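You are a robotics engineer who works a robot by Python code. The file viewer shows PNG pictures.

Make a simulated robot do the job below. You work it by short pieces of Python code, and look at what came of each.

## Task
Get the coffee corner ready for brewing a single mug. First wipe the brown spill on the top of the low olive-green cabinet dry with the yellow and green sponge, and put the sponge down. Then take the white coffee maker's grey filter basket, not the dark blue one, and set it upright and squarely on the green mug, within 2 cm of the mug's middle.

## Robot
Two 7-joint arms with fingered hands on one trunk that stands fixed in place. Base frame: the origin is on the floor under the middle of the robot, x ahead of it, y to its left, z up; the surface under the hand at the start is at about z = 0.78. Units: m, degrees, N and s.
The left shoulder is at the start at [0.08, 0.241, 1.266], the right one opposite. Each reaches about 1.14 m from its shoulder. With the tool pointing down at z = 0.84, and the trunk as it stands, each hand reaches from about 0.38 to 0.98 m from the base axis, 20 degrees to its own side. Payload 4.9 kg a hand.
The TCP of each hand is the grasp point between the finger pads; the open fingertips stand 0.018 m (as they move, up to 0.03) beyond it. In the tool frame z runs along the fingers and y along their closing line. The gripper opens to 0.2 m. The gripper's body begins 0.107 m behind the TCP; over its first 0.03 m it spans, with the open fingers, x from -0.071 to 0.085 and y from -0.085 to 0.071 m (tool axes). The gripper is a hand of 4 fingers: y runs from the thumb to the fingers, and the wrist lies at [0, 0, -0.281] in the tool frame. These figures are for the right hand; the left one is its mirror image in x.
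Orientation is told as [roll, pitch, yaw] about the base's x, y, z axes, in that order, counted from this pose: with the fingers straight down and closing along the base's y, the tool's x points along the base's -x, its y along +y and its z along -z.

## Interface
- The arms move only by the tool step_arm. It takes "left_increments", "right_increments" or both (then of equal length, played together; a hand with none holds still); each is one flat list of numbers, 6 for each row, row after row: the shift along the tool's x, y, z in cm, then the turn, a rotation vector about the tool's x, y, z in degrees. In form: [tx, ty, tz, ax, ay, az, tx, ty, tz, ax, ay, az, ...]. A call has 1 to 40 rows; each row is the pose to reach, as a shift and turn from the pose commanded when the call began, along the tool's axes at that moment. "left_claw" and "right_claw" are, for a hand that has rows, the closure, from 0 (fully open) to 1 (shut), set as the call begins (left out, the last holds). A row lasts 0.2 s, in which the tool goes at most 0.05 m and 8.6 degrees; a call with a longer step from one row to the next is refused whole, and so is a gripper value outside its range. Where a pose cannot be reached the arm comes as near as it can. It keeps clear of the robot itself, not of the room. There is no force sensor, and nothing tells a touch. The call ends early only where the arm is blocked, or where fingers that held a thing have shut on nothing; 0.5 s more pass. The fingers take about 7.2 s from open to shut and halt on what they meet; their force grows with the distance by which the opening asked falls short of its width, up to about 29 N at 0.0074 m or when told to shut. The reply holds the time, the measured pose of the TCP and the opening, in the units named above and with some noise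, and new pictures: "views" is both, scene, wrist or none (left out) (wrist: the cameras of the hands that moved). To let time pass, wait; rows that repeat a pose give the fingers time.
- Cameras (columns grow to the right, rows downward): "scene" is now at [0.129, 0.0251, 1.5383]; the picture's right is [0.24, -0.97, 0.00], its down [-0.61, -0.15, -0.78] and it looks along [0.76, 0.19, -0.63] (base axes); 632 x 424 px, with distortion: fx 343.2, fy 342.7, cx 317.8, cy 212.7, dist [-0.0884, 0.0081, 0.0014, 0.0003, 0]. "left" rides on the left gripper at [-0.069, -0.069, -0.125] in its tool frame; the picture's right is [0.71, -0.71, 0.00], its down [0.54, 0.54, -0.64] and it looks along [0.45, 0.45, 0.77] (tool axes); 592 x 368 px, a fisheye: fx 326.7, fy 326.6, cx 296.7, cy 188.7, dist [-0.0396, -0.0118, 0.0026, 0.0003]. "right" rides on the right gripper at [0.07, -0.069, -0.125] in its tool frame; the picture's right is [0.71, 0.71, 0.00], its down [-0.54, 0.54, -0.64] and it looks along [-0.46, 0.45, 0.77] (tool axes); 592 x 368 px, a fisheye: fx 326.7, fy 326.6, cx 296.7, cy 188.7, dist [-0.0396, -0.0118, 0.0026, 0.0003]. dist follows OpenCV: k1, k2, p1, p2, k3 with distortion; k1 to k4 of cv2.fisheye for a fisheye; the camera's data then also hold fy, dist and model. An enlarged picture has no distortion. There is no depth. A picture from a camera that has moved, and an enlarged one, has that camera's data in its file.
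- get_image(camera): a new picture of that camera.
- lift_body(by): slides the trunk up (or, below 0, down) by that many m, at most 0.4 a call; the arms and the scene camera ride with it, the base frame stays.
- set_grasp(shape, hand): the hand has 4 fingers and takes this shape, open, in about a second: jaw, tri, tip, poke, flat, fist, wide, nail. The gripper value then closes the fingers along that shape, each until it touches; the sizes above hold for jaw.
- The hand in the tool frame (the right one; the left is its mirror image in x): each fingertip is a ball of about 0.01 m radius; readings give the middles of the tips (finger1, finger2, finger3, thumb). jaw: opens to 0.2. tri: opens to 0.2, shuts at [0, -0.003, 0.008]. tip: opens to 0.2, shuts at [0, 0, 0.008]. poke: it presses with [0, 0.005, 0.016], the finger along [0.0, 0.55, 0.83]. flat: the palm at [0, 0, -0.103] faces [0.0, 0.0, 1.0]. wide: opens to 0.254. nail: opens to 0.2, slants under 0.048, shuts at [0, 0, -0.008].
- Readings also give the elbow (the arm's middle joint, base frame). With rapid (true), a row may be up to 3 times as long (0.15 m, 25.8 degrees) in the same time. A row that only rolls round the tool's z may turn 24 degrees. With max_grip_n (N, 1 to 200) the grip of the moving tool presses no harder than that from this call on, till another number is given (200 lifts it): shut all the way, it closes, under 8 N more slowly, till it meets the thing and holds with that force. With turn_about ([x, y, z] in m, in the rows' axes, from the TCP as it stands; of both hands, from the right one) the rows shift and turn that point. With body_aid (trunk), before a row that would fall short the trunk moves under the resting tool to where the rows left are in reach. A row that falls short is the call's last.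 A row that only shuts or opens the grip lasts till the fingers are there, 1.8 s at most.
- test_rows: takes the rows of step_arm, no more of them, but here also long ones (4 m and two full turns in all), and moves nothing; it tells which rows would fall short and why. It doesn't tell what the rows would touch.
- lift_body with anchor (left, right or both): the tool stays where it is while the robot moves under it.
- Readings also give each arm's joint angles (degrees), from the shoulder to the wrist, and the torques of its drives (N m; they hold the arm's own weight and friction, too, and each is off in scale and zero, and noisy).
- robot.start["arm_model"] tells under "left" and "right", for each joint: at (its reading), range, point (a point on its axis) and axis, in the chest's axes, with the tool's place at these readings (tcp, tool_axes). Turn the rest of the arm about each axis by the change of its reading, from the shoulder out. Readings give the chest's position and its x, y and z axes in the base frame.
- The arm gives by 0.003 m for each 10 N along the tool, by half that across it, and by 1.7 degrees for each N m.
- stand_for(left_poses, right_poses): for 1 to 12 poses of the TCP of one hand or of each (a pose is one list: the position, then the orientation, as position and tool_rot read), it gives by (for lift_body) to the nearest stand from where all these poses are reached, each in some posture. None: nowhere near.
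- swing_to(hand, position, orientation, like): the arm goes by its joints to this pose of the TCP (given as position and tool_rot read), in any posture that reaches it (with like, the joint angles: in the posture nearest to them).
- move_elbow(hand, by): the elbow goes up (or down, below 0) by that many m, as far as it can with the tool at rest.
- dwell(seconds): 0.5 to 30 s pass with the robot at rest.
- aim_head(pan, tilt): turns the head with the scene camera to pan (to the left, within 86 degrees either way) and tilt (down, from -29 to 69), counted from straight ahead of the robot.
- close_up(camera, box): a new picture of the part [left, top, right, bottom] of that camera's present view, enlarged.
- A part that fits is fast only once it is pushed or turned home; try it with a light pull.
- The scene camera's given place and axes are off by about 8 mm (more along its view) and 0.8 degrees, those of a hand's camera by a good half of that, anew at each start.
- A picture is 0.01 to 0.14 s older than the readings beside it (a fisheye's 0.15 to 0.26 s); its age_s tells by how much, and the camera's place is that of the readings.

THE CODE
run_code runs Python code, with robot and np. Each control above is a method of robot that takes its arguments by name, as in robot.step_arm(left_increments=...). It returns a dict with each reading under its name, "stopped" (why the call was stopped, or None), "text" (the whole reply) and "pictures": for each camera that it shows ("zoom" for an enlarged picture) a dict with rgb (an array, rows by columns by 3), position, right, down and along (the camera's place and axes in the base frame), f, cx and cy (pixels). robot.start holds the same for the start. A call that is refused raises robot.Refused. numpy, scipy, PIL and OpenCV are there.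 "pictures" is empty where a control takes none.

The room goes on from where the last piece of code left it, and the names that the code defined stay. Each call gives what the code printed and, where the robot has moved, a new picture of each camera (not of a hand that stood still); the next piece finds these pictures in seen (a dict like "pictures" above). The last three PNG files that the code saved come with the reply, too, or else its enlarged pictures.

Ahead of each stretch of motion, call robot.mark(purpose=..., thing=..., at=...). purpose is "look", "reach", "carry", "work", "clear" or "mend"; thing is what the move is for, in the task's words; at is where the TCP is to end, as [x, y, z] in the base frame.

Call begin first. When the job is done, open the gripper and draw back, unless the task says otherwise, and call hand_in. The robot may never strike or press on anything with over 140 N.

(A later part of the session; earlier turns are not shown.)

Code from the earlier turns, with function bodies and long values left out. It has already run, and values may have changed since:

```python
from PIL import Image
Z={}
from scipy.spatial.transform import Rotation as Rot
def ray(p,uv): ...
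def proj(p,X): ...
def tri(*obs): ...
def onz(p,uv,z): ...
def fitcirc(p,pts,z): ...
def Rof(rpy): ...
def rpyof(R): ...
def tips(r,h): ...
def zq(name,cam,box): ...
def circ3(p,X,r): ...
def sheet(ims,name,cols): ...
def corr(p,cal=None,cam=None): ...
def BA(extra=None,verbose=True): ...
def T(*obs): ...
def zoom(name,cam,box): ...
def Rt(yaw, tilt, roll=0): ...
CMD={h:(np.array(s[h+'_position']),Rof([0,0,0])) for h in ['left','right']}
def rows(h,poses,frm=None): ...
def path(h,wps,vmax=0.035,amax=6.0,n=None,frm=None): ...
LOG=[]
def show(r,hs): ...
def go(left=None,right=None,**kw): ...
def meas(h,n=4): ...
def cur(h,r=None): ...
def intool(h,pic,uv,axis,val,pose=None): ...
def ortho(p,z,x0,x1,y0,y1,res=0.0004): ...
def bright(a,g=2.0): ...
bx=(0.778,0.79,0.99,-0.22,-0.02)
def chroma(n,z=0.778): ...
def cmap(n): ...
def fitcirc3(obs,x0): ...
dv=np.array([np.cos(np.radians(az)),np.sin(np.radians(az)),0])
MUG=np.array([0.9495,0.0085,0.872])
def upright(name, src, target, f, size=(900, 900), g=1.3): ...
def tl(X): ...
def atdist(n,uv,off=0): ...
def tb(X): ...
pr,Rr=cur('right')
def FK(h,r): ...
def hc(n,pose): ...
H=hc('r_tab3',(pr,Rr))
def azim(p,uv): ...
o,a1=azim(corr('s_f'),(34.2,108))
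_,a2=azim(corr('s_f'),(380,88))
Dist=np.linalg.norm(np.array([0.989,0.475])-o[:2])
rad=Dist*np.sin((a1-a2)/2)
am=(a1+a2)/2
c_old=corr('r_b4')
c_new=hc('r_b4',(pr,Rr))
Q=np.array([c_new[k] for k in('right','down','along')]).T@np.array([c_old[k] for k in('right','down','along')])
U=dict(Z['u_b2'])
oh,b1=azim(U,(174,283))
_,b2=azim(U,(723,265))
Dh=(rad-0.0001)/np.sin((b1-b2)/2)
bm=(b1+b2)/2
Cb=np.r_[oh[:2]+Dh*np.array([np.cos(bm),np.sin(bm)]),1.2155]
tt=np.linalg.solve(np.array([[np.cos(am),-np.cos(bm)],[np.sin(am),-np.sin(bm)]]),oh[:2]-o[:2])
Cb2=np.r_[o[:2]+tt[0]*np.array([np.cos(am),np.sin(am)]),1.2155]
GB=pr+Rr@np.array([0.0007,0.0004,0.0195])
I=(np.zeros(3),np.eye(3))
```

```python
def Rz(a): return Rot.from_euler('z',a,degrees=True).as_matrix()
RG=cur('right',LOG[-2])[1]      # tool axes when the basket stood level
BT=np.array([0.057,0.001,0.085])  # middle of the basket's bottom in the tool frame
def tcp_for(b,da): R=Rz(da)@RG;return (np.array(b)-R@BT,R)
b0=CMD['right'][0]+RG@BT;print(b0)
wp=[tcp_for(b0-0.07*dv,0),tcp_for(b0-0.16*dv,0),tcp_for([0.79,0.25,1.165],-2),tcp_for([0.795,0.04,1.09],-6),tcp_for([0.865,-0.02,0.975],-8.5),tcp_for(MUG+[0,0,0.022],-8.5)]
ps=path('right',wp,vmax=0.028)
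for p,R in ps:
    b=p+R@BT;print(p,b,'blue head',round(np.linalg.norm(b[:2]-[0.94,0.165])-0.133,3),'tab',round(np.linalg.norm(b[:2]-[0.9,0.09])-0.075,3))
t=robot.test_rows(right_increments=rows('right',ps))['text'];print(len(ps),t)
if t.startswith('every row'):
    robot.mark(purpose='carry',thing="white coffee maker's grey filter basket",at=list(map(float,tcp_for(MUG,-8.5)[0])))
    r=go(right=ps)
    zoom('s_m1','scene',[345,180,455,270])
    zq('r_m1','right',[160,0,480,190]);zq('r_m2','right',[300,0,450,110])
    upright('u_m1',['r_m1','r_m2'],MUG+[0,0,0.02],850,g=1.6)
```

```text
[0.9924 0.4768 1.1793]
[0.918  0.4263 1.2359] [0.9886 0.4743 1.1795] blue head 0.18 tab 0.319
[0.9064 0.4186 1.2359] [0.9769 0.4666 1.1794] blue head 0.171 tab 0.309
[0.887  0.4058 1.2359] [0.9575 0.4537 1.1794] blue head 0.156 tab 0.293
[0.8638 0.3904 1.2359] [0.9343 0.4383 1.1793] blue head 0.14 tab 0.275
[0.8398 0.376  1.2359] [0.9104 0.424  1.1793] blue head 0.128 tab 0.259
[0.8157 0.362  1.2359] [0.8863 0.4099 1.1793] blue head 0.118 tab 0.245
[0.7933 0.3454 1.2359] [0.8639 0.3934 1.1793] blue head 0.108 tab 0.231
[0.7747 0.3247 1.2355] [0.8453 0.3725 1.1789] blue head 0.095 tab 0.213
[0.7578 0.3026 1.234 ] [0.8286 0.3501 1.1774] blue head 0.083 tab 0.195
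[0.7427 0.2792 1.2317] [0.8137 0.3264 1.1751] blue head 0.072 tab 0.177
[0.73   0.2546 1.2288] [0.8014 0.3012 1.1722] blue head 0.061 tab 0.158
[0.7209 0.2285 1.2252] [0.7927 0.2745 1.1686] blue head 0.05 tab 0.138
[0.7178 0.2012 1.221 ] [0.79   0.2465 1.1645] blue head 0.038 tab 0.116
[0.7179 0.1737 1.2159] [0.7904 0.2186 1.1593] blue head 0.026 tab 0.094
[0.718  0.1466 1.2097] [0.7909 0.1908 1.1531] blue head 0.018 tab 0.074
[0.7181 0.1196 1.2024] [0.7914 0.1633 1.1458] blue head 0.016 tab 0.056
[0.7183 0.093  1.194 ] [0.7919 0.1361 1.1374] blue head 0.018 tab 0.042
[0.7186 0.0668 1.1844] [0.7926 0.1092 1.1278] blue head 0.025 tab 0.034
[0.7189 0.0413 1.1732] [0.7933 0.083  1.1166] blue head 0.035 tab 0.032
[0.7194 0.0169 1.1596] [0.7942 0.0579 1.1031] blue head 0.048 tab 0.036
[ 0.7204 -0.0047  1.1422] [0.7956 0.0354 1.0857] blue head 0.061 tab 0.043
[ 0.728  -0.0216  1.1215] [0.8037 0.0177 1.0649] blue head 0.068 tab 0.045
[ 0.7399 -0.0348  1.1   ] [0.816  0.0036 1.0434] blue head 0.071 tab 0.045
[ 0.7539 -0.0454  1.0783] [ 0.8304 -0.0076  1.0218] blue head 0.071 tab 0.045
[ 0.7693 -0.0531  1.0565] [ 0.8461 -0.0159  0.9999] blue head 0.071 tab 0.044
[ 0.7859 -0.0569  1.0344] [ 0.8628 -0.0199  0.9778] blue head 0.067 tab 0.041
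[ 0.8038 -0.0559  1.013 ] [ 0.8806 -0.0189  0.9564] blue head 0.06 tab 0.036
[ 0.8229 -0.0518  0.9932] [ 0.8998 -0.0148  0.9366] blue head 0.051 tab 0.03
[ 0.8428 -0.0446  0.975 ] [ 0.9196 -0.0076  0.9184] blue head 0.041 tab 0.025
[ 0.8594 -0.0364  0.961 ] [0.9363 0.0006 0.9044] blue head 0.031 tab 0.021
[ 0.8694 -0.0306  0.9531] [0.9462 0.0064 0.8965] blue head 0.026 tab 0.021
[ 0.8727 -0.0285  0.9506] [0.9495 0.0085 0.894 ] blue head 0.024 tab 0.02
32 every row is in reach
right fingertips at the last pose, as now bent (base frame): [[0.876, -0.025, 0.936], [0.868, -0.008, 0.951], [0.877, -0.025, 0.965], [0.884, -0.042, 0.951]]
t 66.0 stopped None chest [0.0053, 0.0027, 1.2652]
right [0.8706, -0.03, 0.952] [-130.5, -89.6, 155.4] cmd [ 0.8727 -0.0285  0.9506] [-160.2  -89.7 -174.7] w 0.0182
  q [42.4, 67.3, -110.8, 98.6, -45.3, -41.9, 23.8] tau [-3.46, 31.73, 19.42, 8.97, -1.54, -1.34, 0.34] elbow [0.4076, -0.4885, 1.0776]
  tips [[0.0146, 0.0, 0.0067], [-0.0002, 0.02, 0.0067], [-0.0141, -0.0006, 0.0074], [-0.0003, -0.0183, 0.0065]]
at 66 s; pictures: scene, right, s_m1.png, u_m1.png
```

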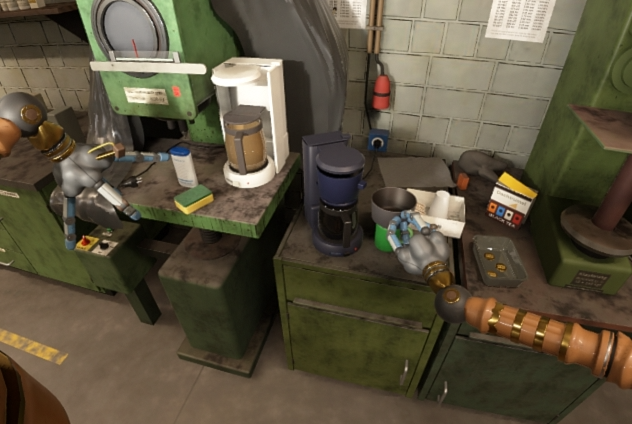

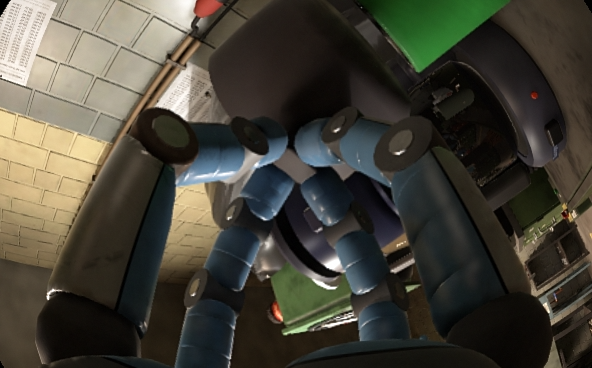

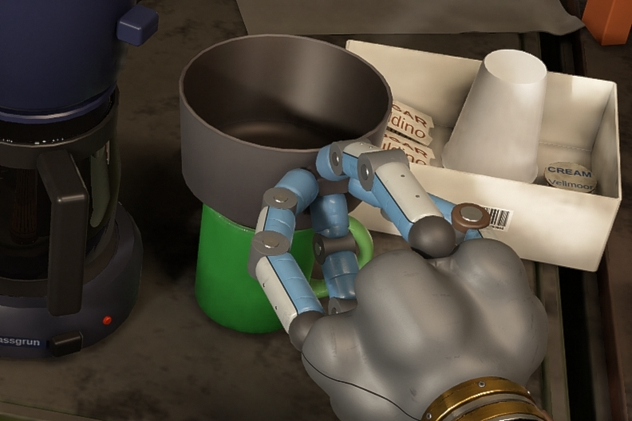

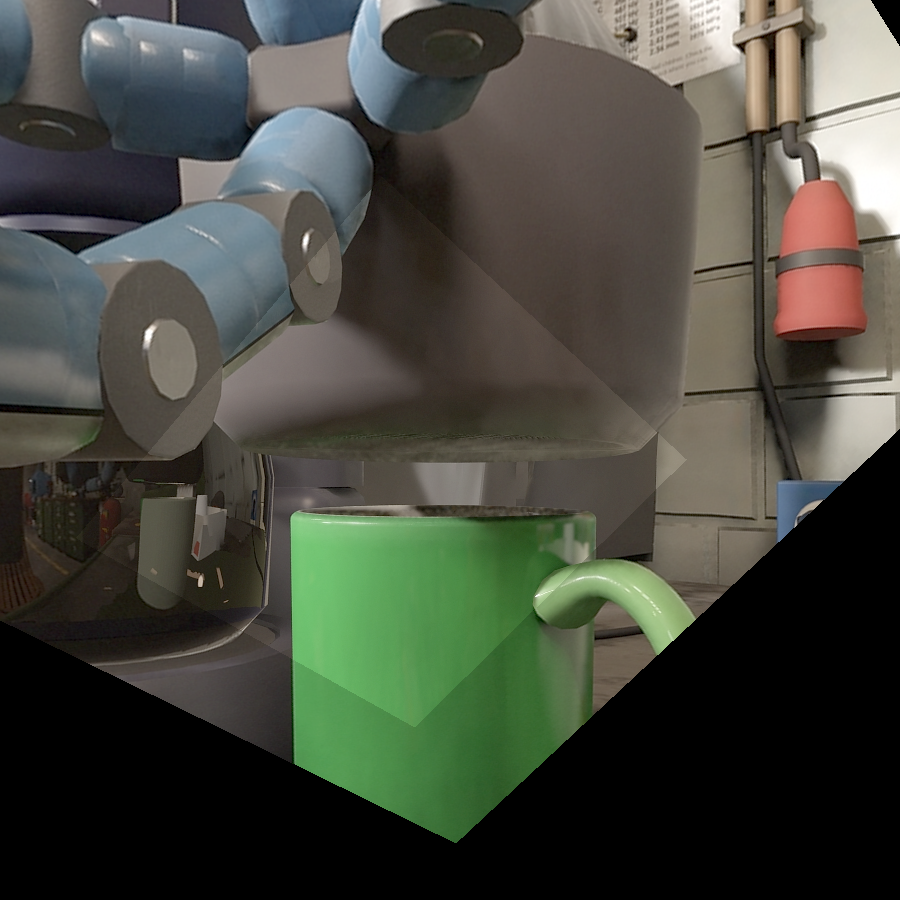

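```python
def cross2(n1,l1,r1,n2,l2,r2):
    o,a1=azim(corr(n1),l1);_,a2=azim(corr(n1),r1);oh,b1=azim(corr(n2),l2);_,b2=azim(corr(n2),r2)
    am=(a1+a2)/2;bm=(b1+b2)/2
    tt=np.linalg.solve(np.array([[np.cos(am),-np.cos(bm)],[np.sin(am),-np.sin(bm)]]),oh[:2]-o[:2])
    return o[:2]+tt[0]*np.array([np.cos(am),np.sin(am)]),tt[0]*np.sin((a1-a2)/2),tt[1]*np.sin((b1-b2)/2)
bk=cross2('s_m1',(179,88),(392,97),'u_m1',(176,125),(703,125));print('basket',bk)
mg=cross2('mug',(177.5,143),(268.5,150),'u_m1',(291,525),(596,525));print('mug',mg)
print('mug left edge now/then',azim(corr('s_m1'),(196,285)),azim(corr('mug'),(172,210)))
print('led now/then',onz(corr('s_m1'),(107,320),0.799),onz(corr('mug'),(105.5,239),0.799))
C=np.r_[mg[0],0]
print('mug rim',atdist('u_m1',(443,518),-0.039),atdist('u_m1',(443,505),0.039))
print('basket bottom',atdist('u_m1',(443,432),-0.054),atdist('u_m1',(443,463),0.054),atdist('u_m1',(646,448),0),atdist('u_m1',(234,447),0))
```

```text
basket (array([0.9452, 0.008 ]), np.float64(0.06489412422196844), np.float64(0.0662030322228846))
mug (array([0.948 , 0.0093]), np.float64(0.039713407552731235), np.float64(0.039493526404817854))
mug left edge now/then (array([0.1166, 0.021 , 1.5537]), np.float64(0.029999112200411467)) (array([0.118 , 0.0202, 1.5534]), np.float64(0.03115474113057919))
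led now/then [0.8835 0.0997 0.799 ] [0.883  0.0996 0.799 ]
mug rim [ 0.9193 -0.0171  0.876 ] [0.9764 0.036  0.8762]
basket bottom [ 0.9083 -0.0273  0.894 ] [0.9874 0.0462 0.8894] [ 0.9843 -0.0299  0.8925] [0.9104 0.0498 0.8928]
at 66 s; pictures: none, as the robot has not moved
```

```python
ims=[Image.fromarray((255*(Z[n]['rgb']/255.)**(1/1.8)).astype(np.uint8)) for n in ['r_b7','r_b9','r_m2','r_b6','r_b8','r_m1']]
sheet(ims,'o.png',3)
print(cur('right')[1][:,2],RG[:,2],cur('right')[1][:,1],RG[:,1])
for n in ['r_b7','r_b9','r_m2']:print(n,corr(n)['position'],[round(float(corr(n)[k][2]),4) for k in('right','down','along')])
```

```text
[0.907  0.421  0.0045] [0.8329 0.5534 0.0049] [-0.421   0.907  -0.0053] [-0.5534  0.8329 -0.0018]
r_b7 [0.8549 0.3035 1.1493] [-0.7074, 0.5379, 0.4584]
r_b9 [0.8532 0.303  1.1694] [-0.707, 0.5406, 0.4559]
r_m2 [ 0.7836 -0.143   0.8852] [-0.7099, 0.5362, 0.4566]
at 66 s; pictures: o.png
```

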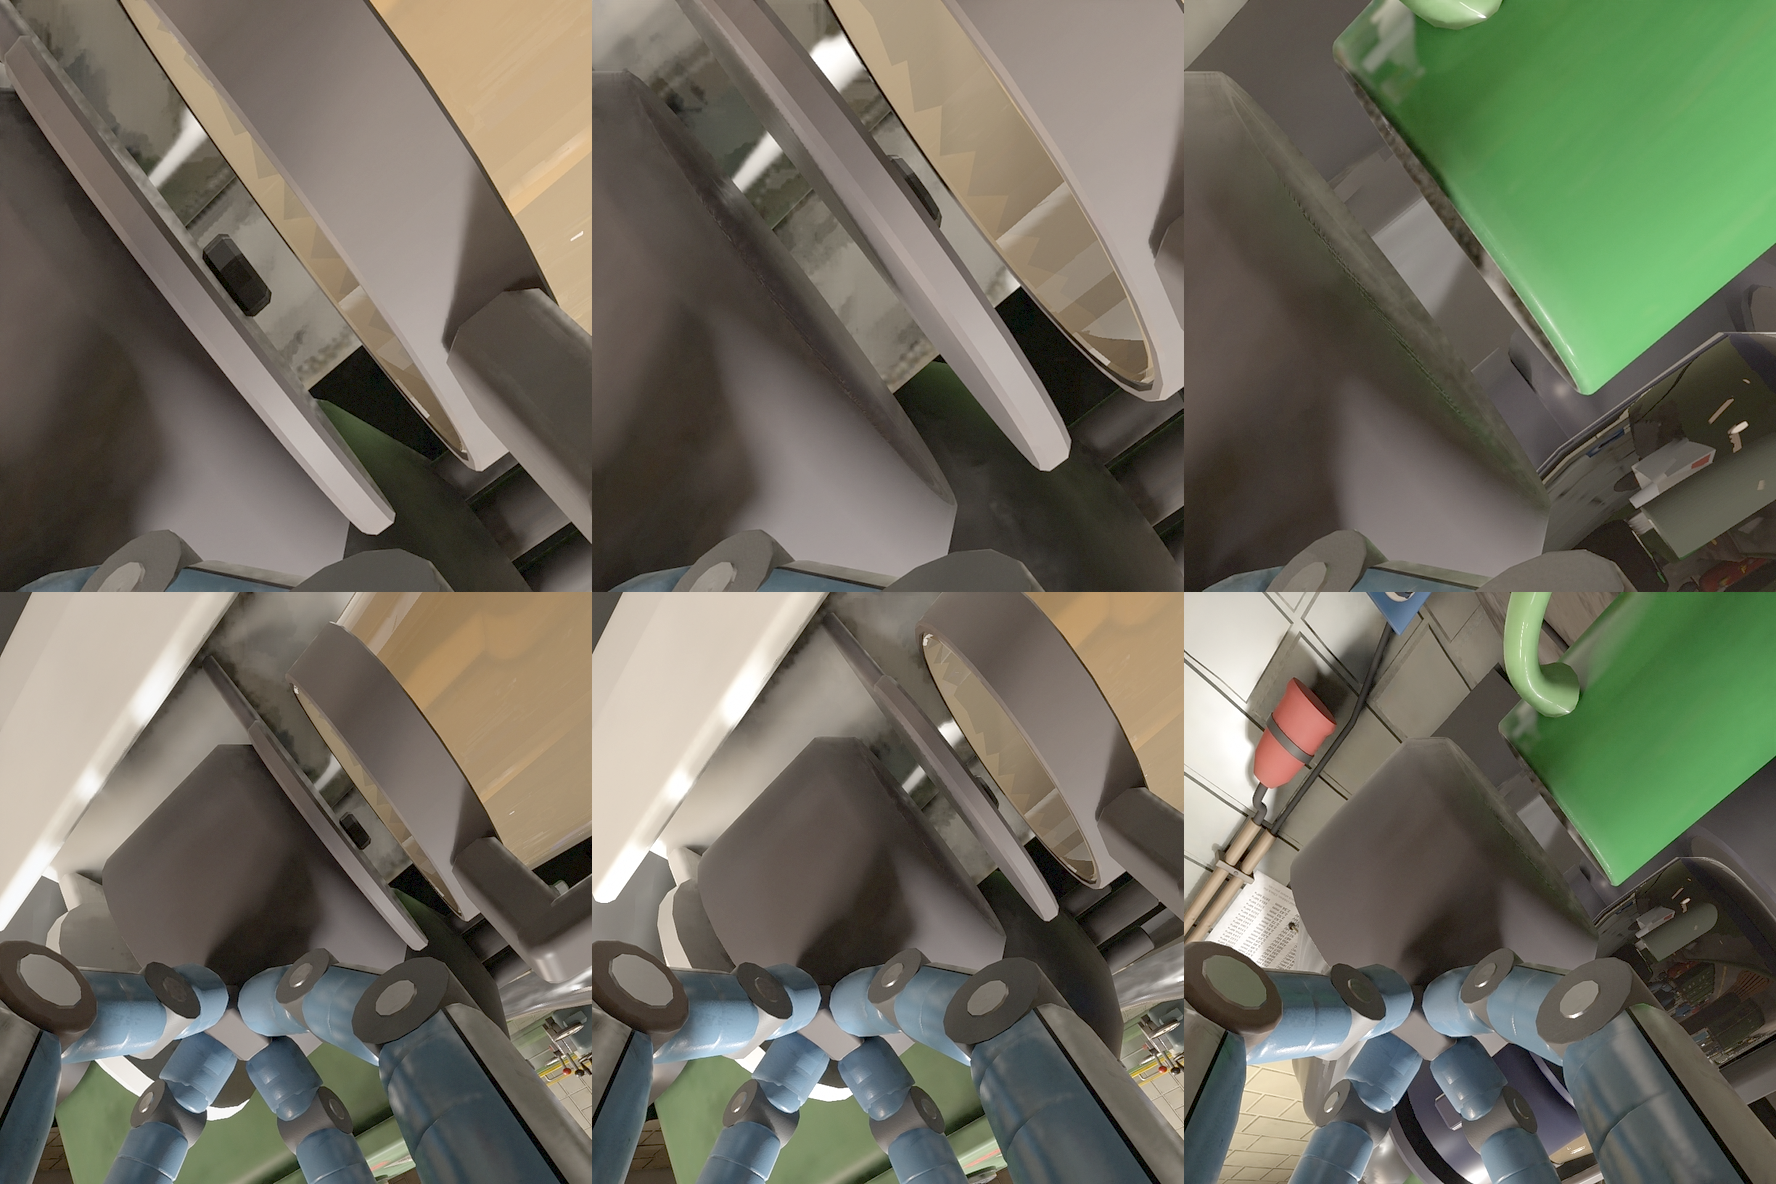

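```python
pm,Rm=cur('right');CMD['right']=(pm.copy(),Rm.copy())
PB=pm+[0.0023,0.0012,-0.018]
r=go(right=[(pm+[0.0023*min(1,2*f),0.0012*min(1,2*f),-0.018*f],Rm) for f in (0.2,0.5,0.75,0.9,1.0)])
zoom('s_m2','scene',[345,180,455,270])
zq('r_m3','right',[160,0,480,190]);zq('r_m4','right',[300,0,450,110])
upright('u_m2',['r_m3','r_m4'],MUG+[0,0,0.02],850,g=1.6)
```

```text
t 68.2 stopped None chest [0.0049, 0.0026, 1.2652]
right [0.8722, -0.0282, 0.9328] [-146.4, -89.5, 171.0] cmd [ 0.8729 -0.0288  0.934 ] [-130.5  -89.6  155.4] w 0.0185
  q [41.9, 65.1, -110.7, 96.3, -48.3, -41.1, 25.1] tau [-4.91, 29.64, 16.97, 8.46, -1.11, -0.96, 0.25] elbow [0.4038, -0.4788, 1.0651]
  tips [[0.0146, 0.0, 0.0067], [0.0, 0.018, 0.0066], [-0.0141, -0.0006, 0.0074], [-0.0003, -0.0183, 0.0065]]
at 68 s; pictures: scene, right, s_m2.png, u_m2.png
```

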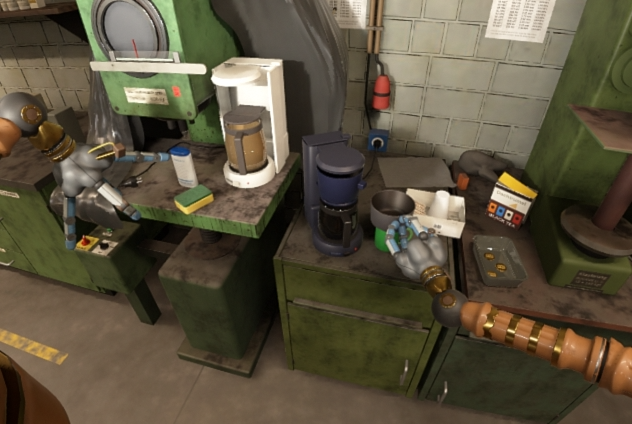

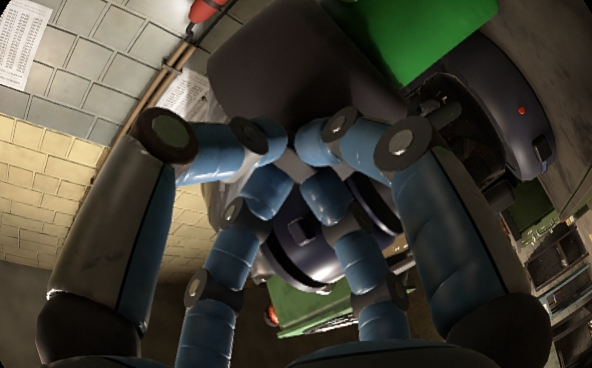

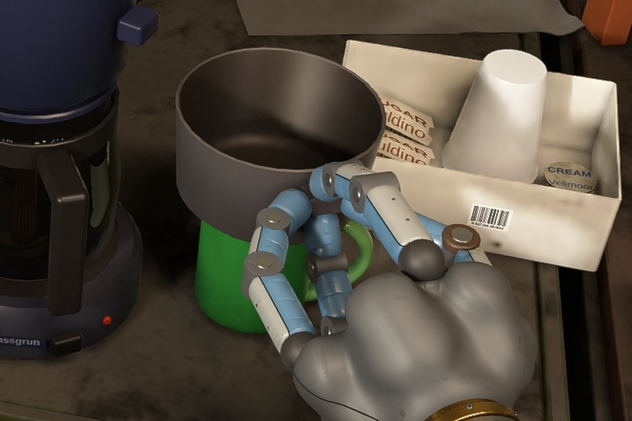

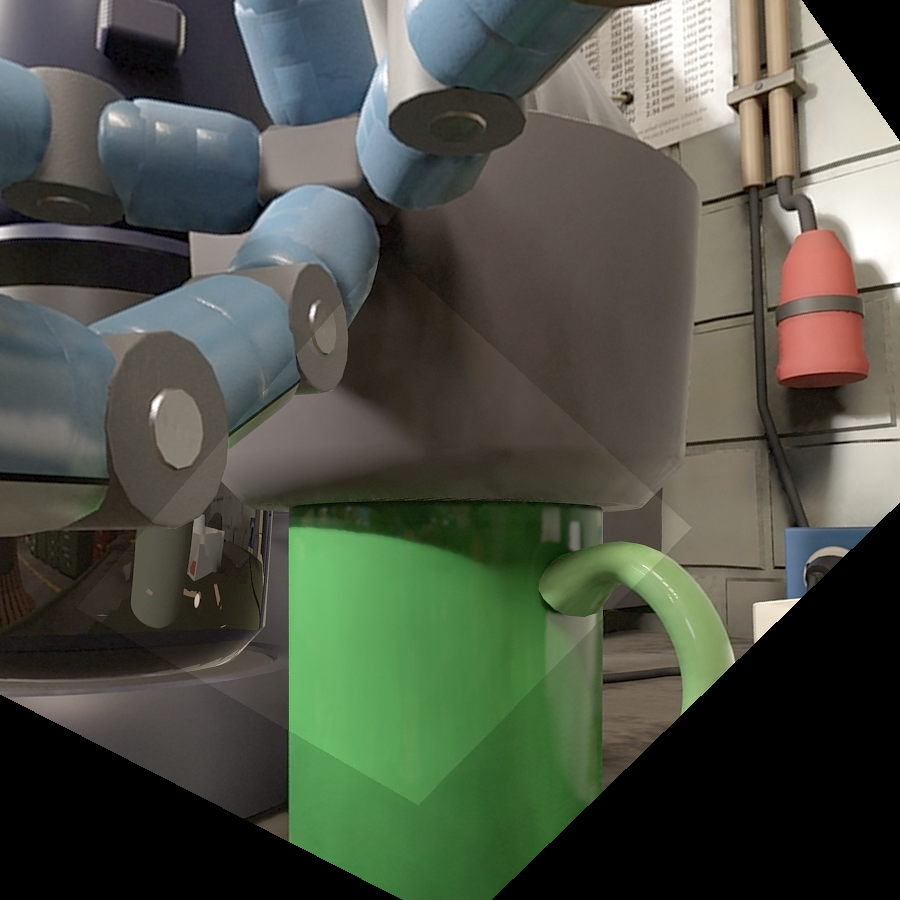

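```python
d2=Rm[:,2]*[1,1,0];d2/=np.linalg.norm(d2)
END=PB-0.17*d2+[0,0,0.03]
robot.mark(purpose='clear',thing="white coffee maker's grey filter basket",at=list(map(float,END)))
r=go(right=[(PB,Rm)],right_claw=0.77)
if r['right_grip_width']>0.035:
    ps=path('right',[(PB-0.05*d2,Rm),(END,Rm)],vmax=0.022)
    r=go(right=ps,right_claw=0.5)
zoom('s_e','scene',[345,180,465,290])
zq('r_e1','right',[160,0,480,190]);zq('r_e2','right',[230,0,400,110])
upright('u_e',['r_e1','r_e2'],MUG+[0,0,0.01],1400,g=1.5)
```

```text
t 69.5 stopped None chest [0.0051, 0.0027, 1.2652]
right [0.872, -0.0282, 0.9323] [-132.8, -89.4, 157.7] cmd [ 0.8729 -0.0288  0.934 ] [-130.5  -89.6  155.4] w 0.0463
  q [42.0, 65.2, -110.8, 96.4, -48.1, -41.1, 25.0] tau [-4.88, 30.79, 18.27, 8.84, -1.34, -1.16, 0.33] elbow [0.4038, -0.4788, 1.0651]
  tips [[0.033, 0.0002, 0.0077], [0.0, 0.0321, 0.009], [-0.033, -0.0007, 0.0084], [-0.0007, -0.0327, 0.0078]]
t 72.1 stopped None chest [0.0037, 0.0015, 1.2656]
right [0.7169, -0.1, 0.9633] [-129.7, -89.5, 154.5] cmd [ 0.7187 -0.1004  0.964 ] [-130.5  -89.6  155.4] w 0.0995
  q [61.5, 69.0, -123.1, 122.7, -49.4, -48.8, 18.4] tau [-4.74, 24.7, 16.52, 10.18, -1.64, -0.84, 0.35] elbow [0.3071, -0.5833, 1.0841]
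  tips [[0.0604, 0.0003, 0.0083], [-0.0002, 0.0604, 0.0077], [-0.0602, 0.0001, 0.0079], [-0.0006, -0.0599, 0.0077]]
at 72 s; pictures: scene, right, s_e.png, u_e.png
```

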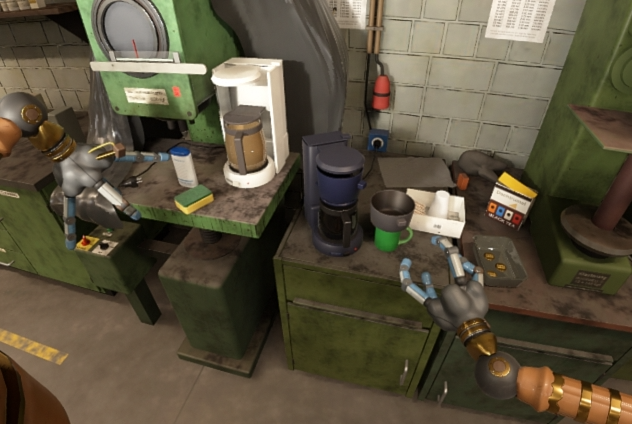

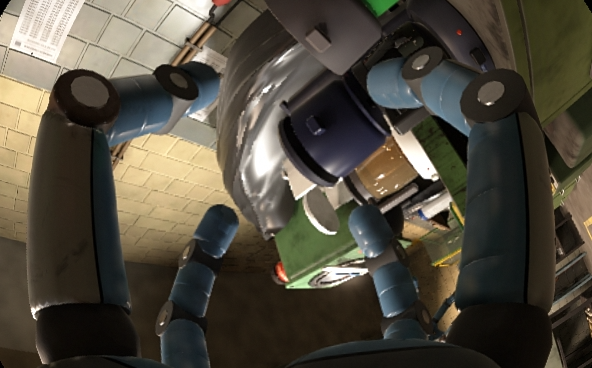

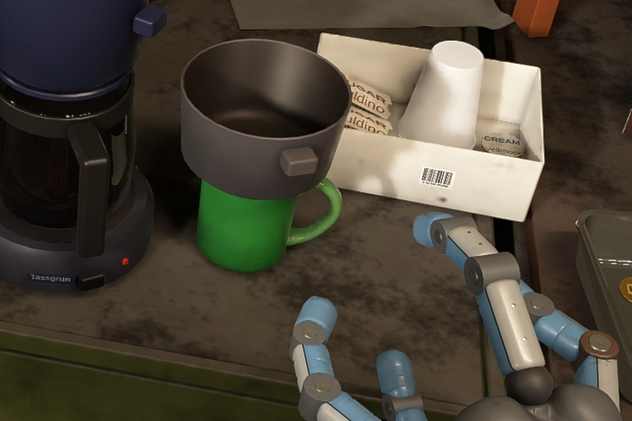

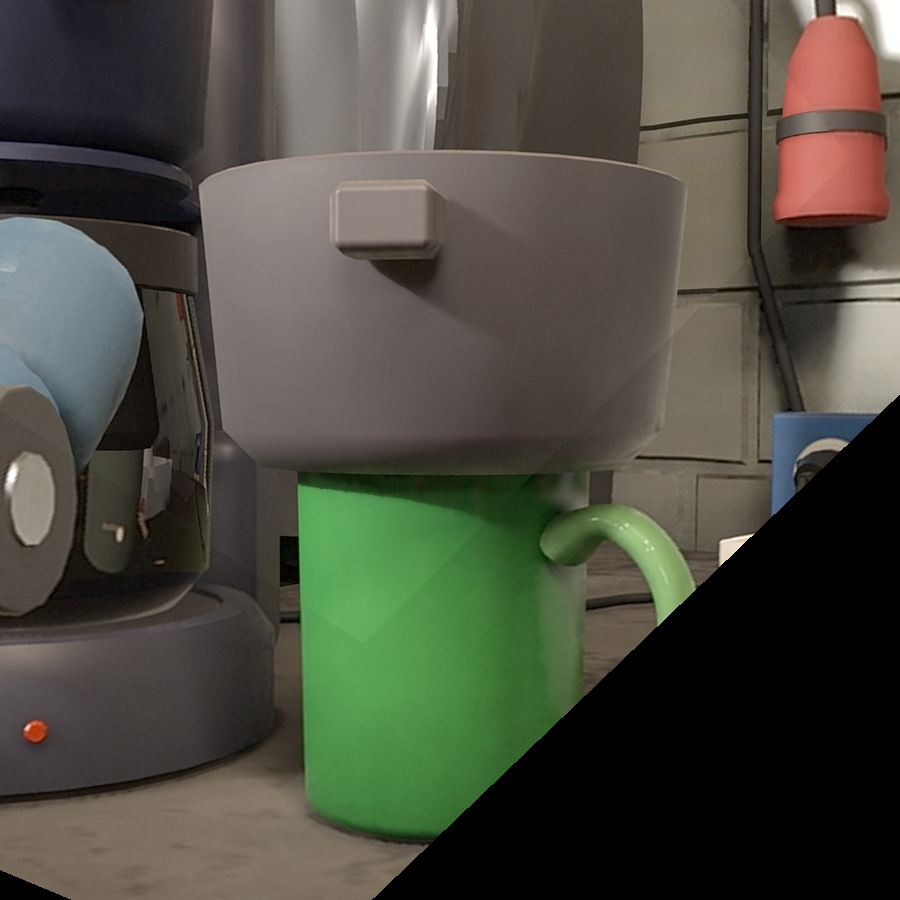

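```python
bk=cross2('s_e',(180,83),(352,91),'u_e',(198,190),(687,187))
mg=cross2('s_e',(199,208),(295,213),'u_e',(298,485),(589,485));print(bk,mg,'offset mm',1000*np.linalg.norm(bk[0]-mg[0]))
zq('s_e2','scene',[390,230,470,295])
sheet([cmap('s_e2'),bright(ortho(corr('s_e2'),*bx))],'o.png',2)
zoom('s_e3','scene',[150,45,330,225])
zoom('s_e4','scene',[260,100,560,330])
```

```text
(array([0.9479, 0.0098]), np.float64(0.0650827151559895), np.float64(0.0659968820872164)) (array([0.946 , 0.0082]), np.float64(0.039254466805543425), np.float64(0.03972651408444526)) offset mm 2.4514324437123096
s_e2 [-0.7537  3.4009] left 0.074 mid 0.092 right 0.03
at 72 s; pictures: o.png, s_e3.png, s_e4.png
```

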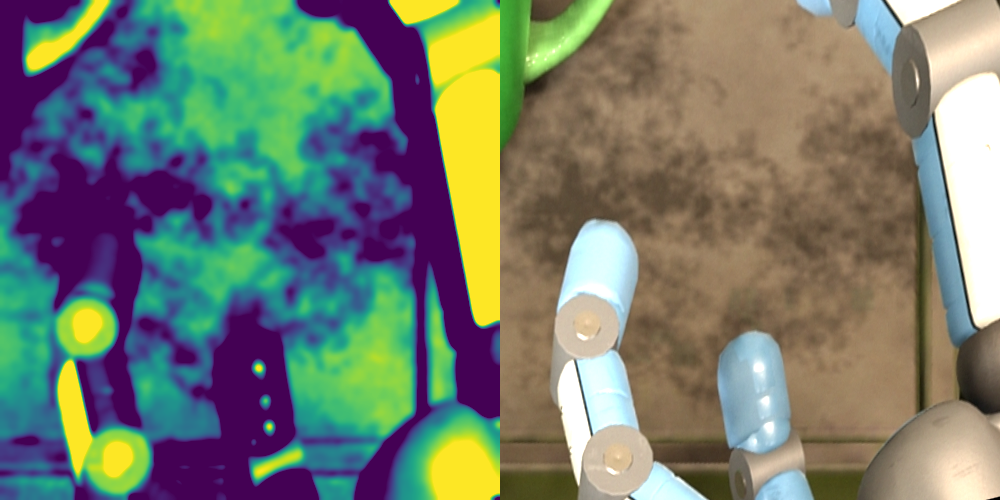

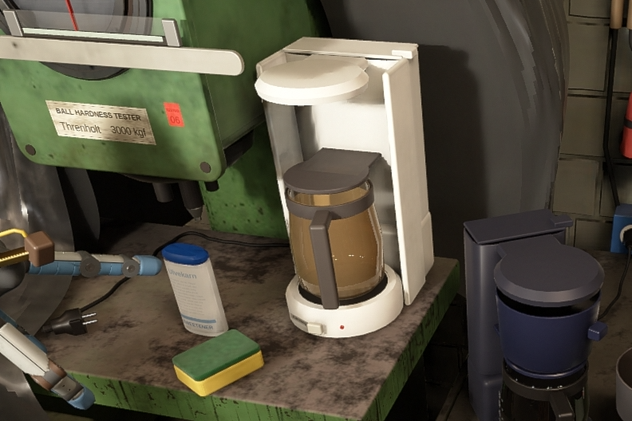

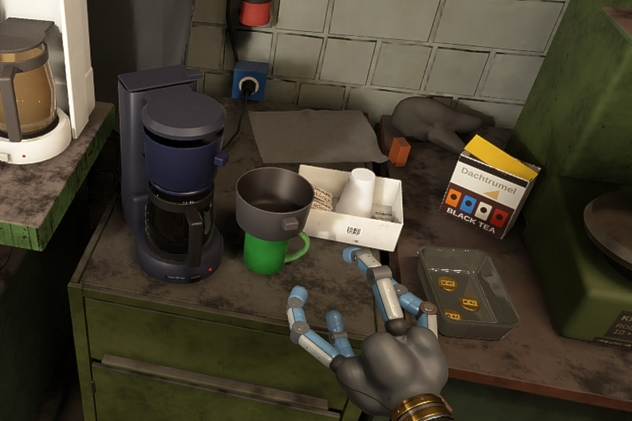

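Request:
hand_in()

```text
Handed in.
```

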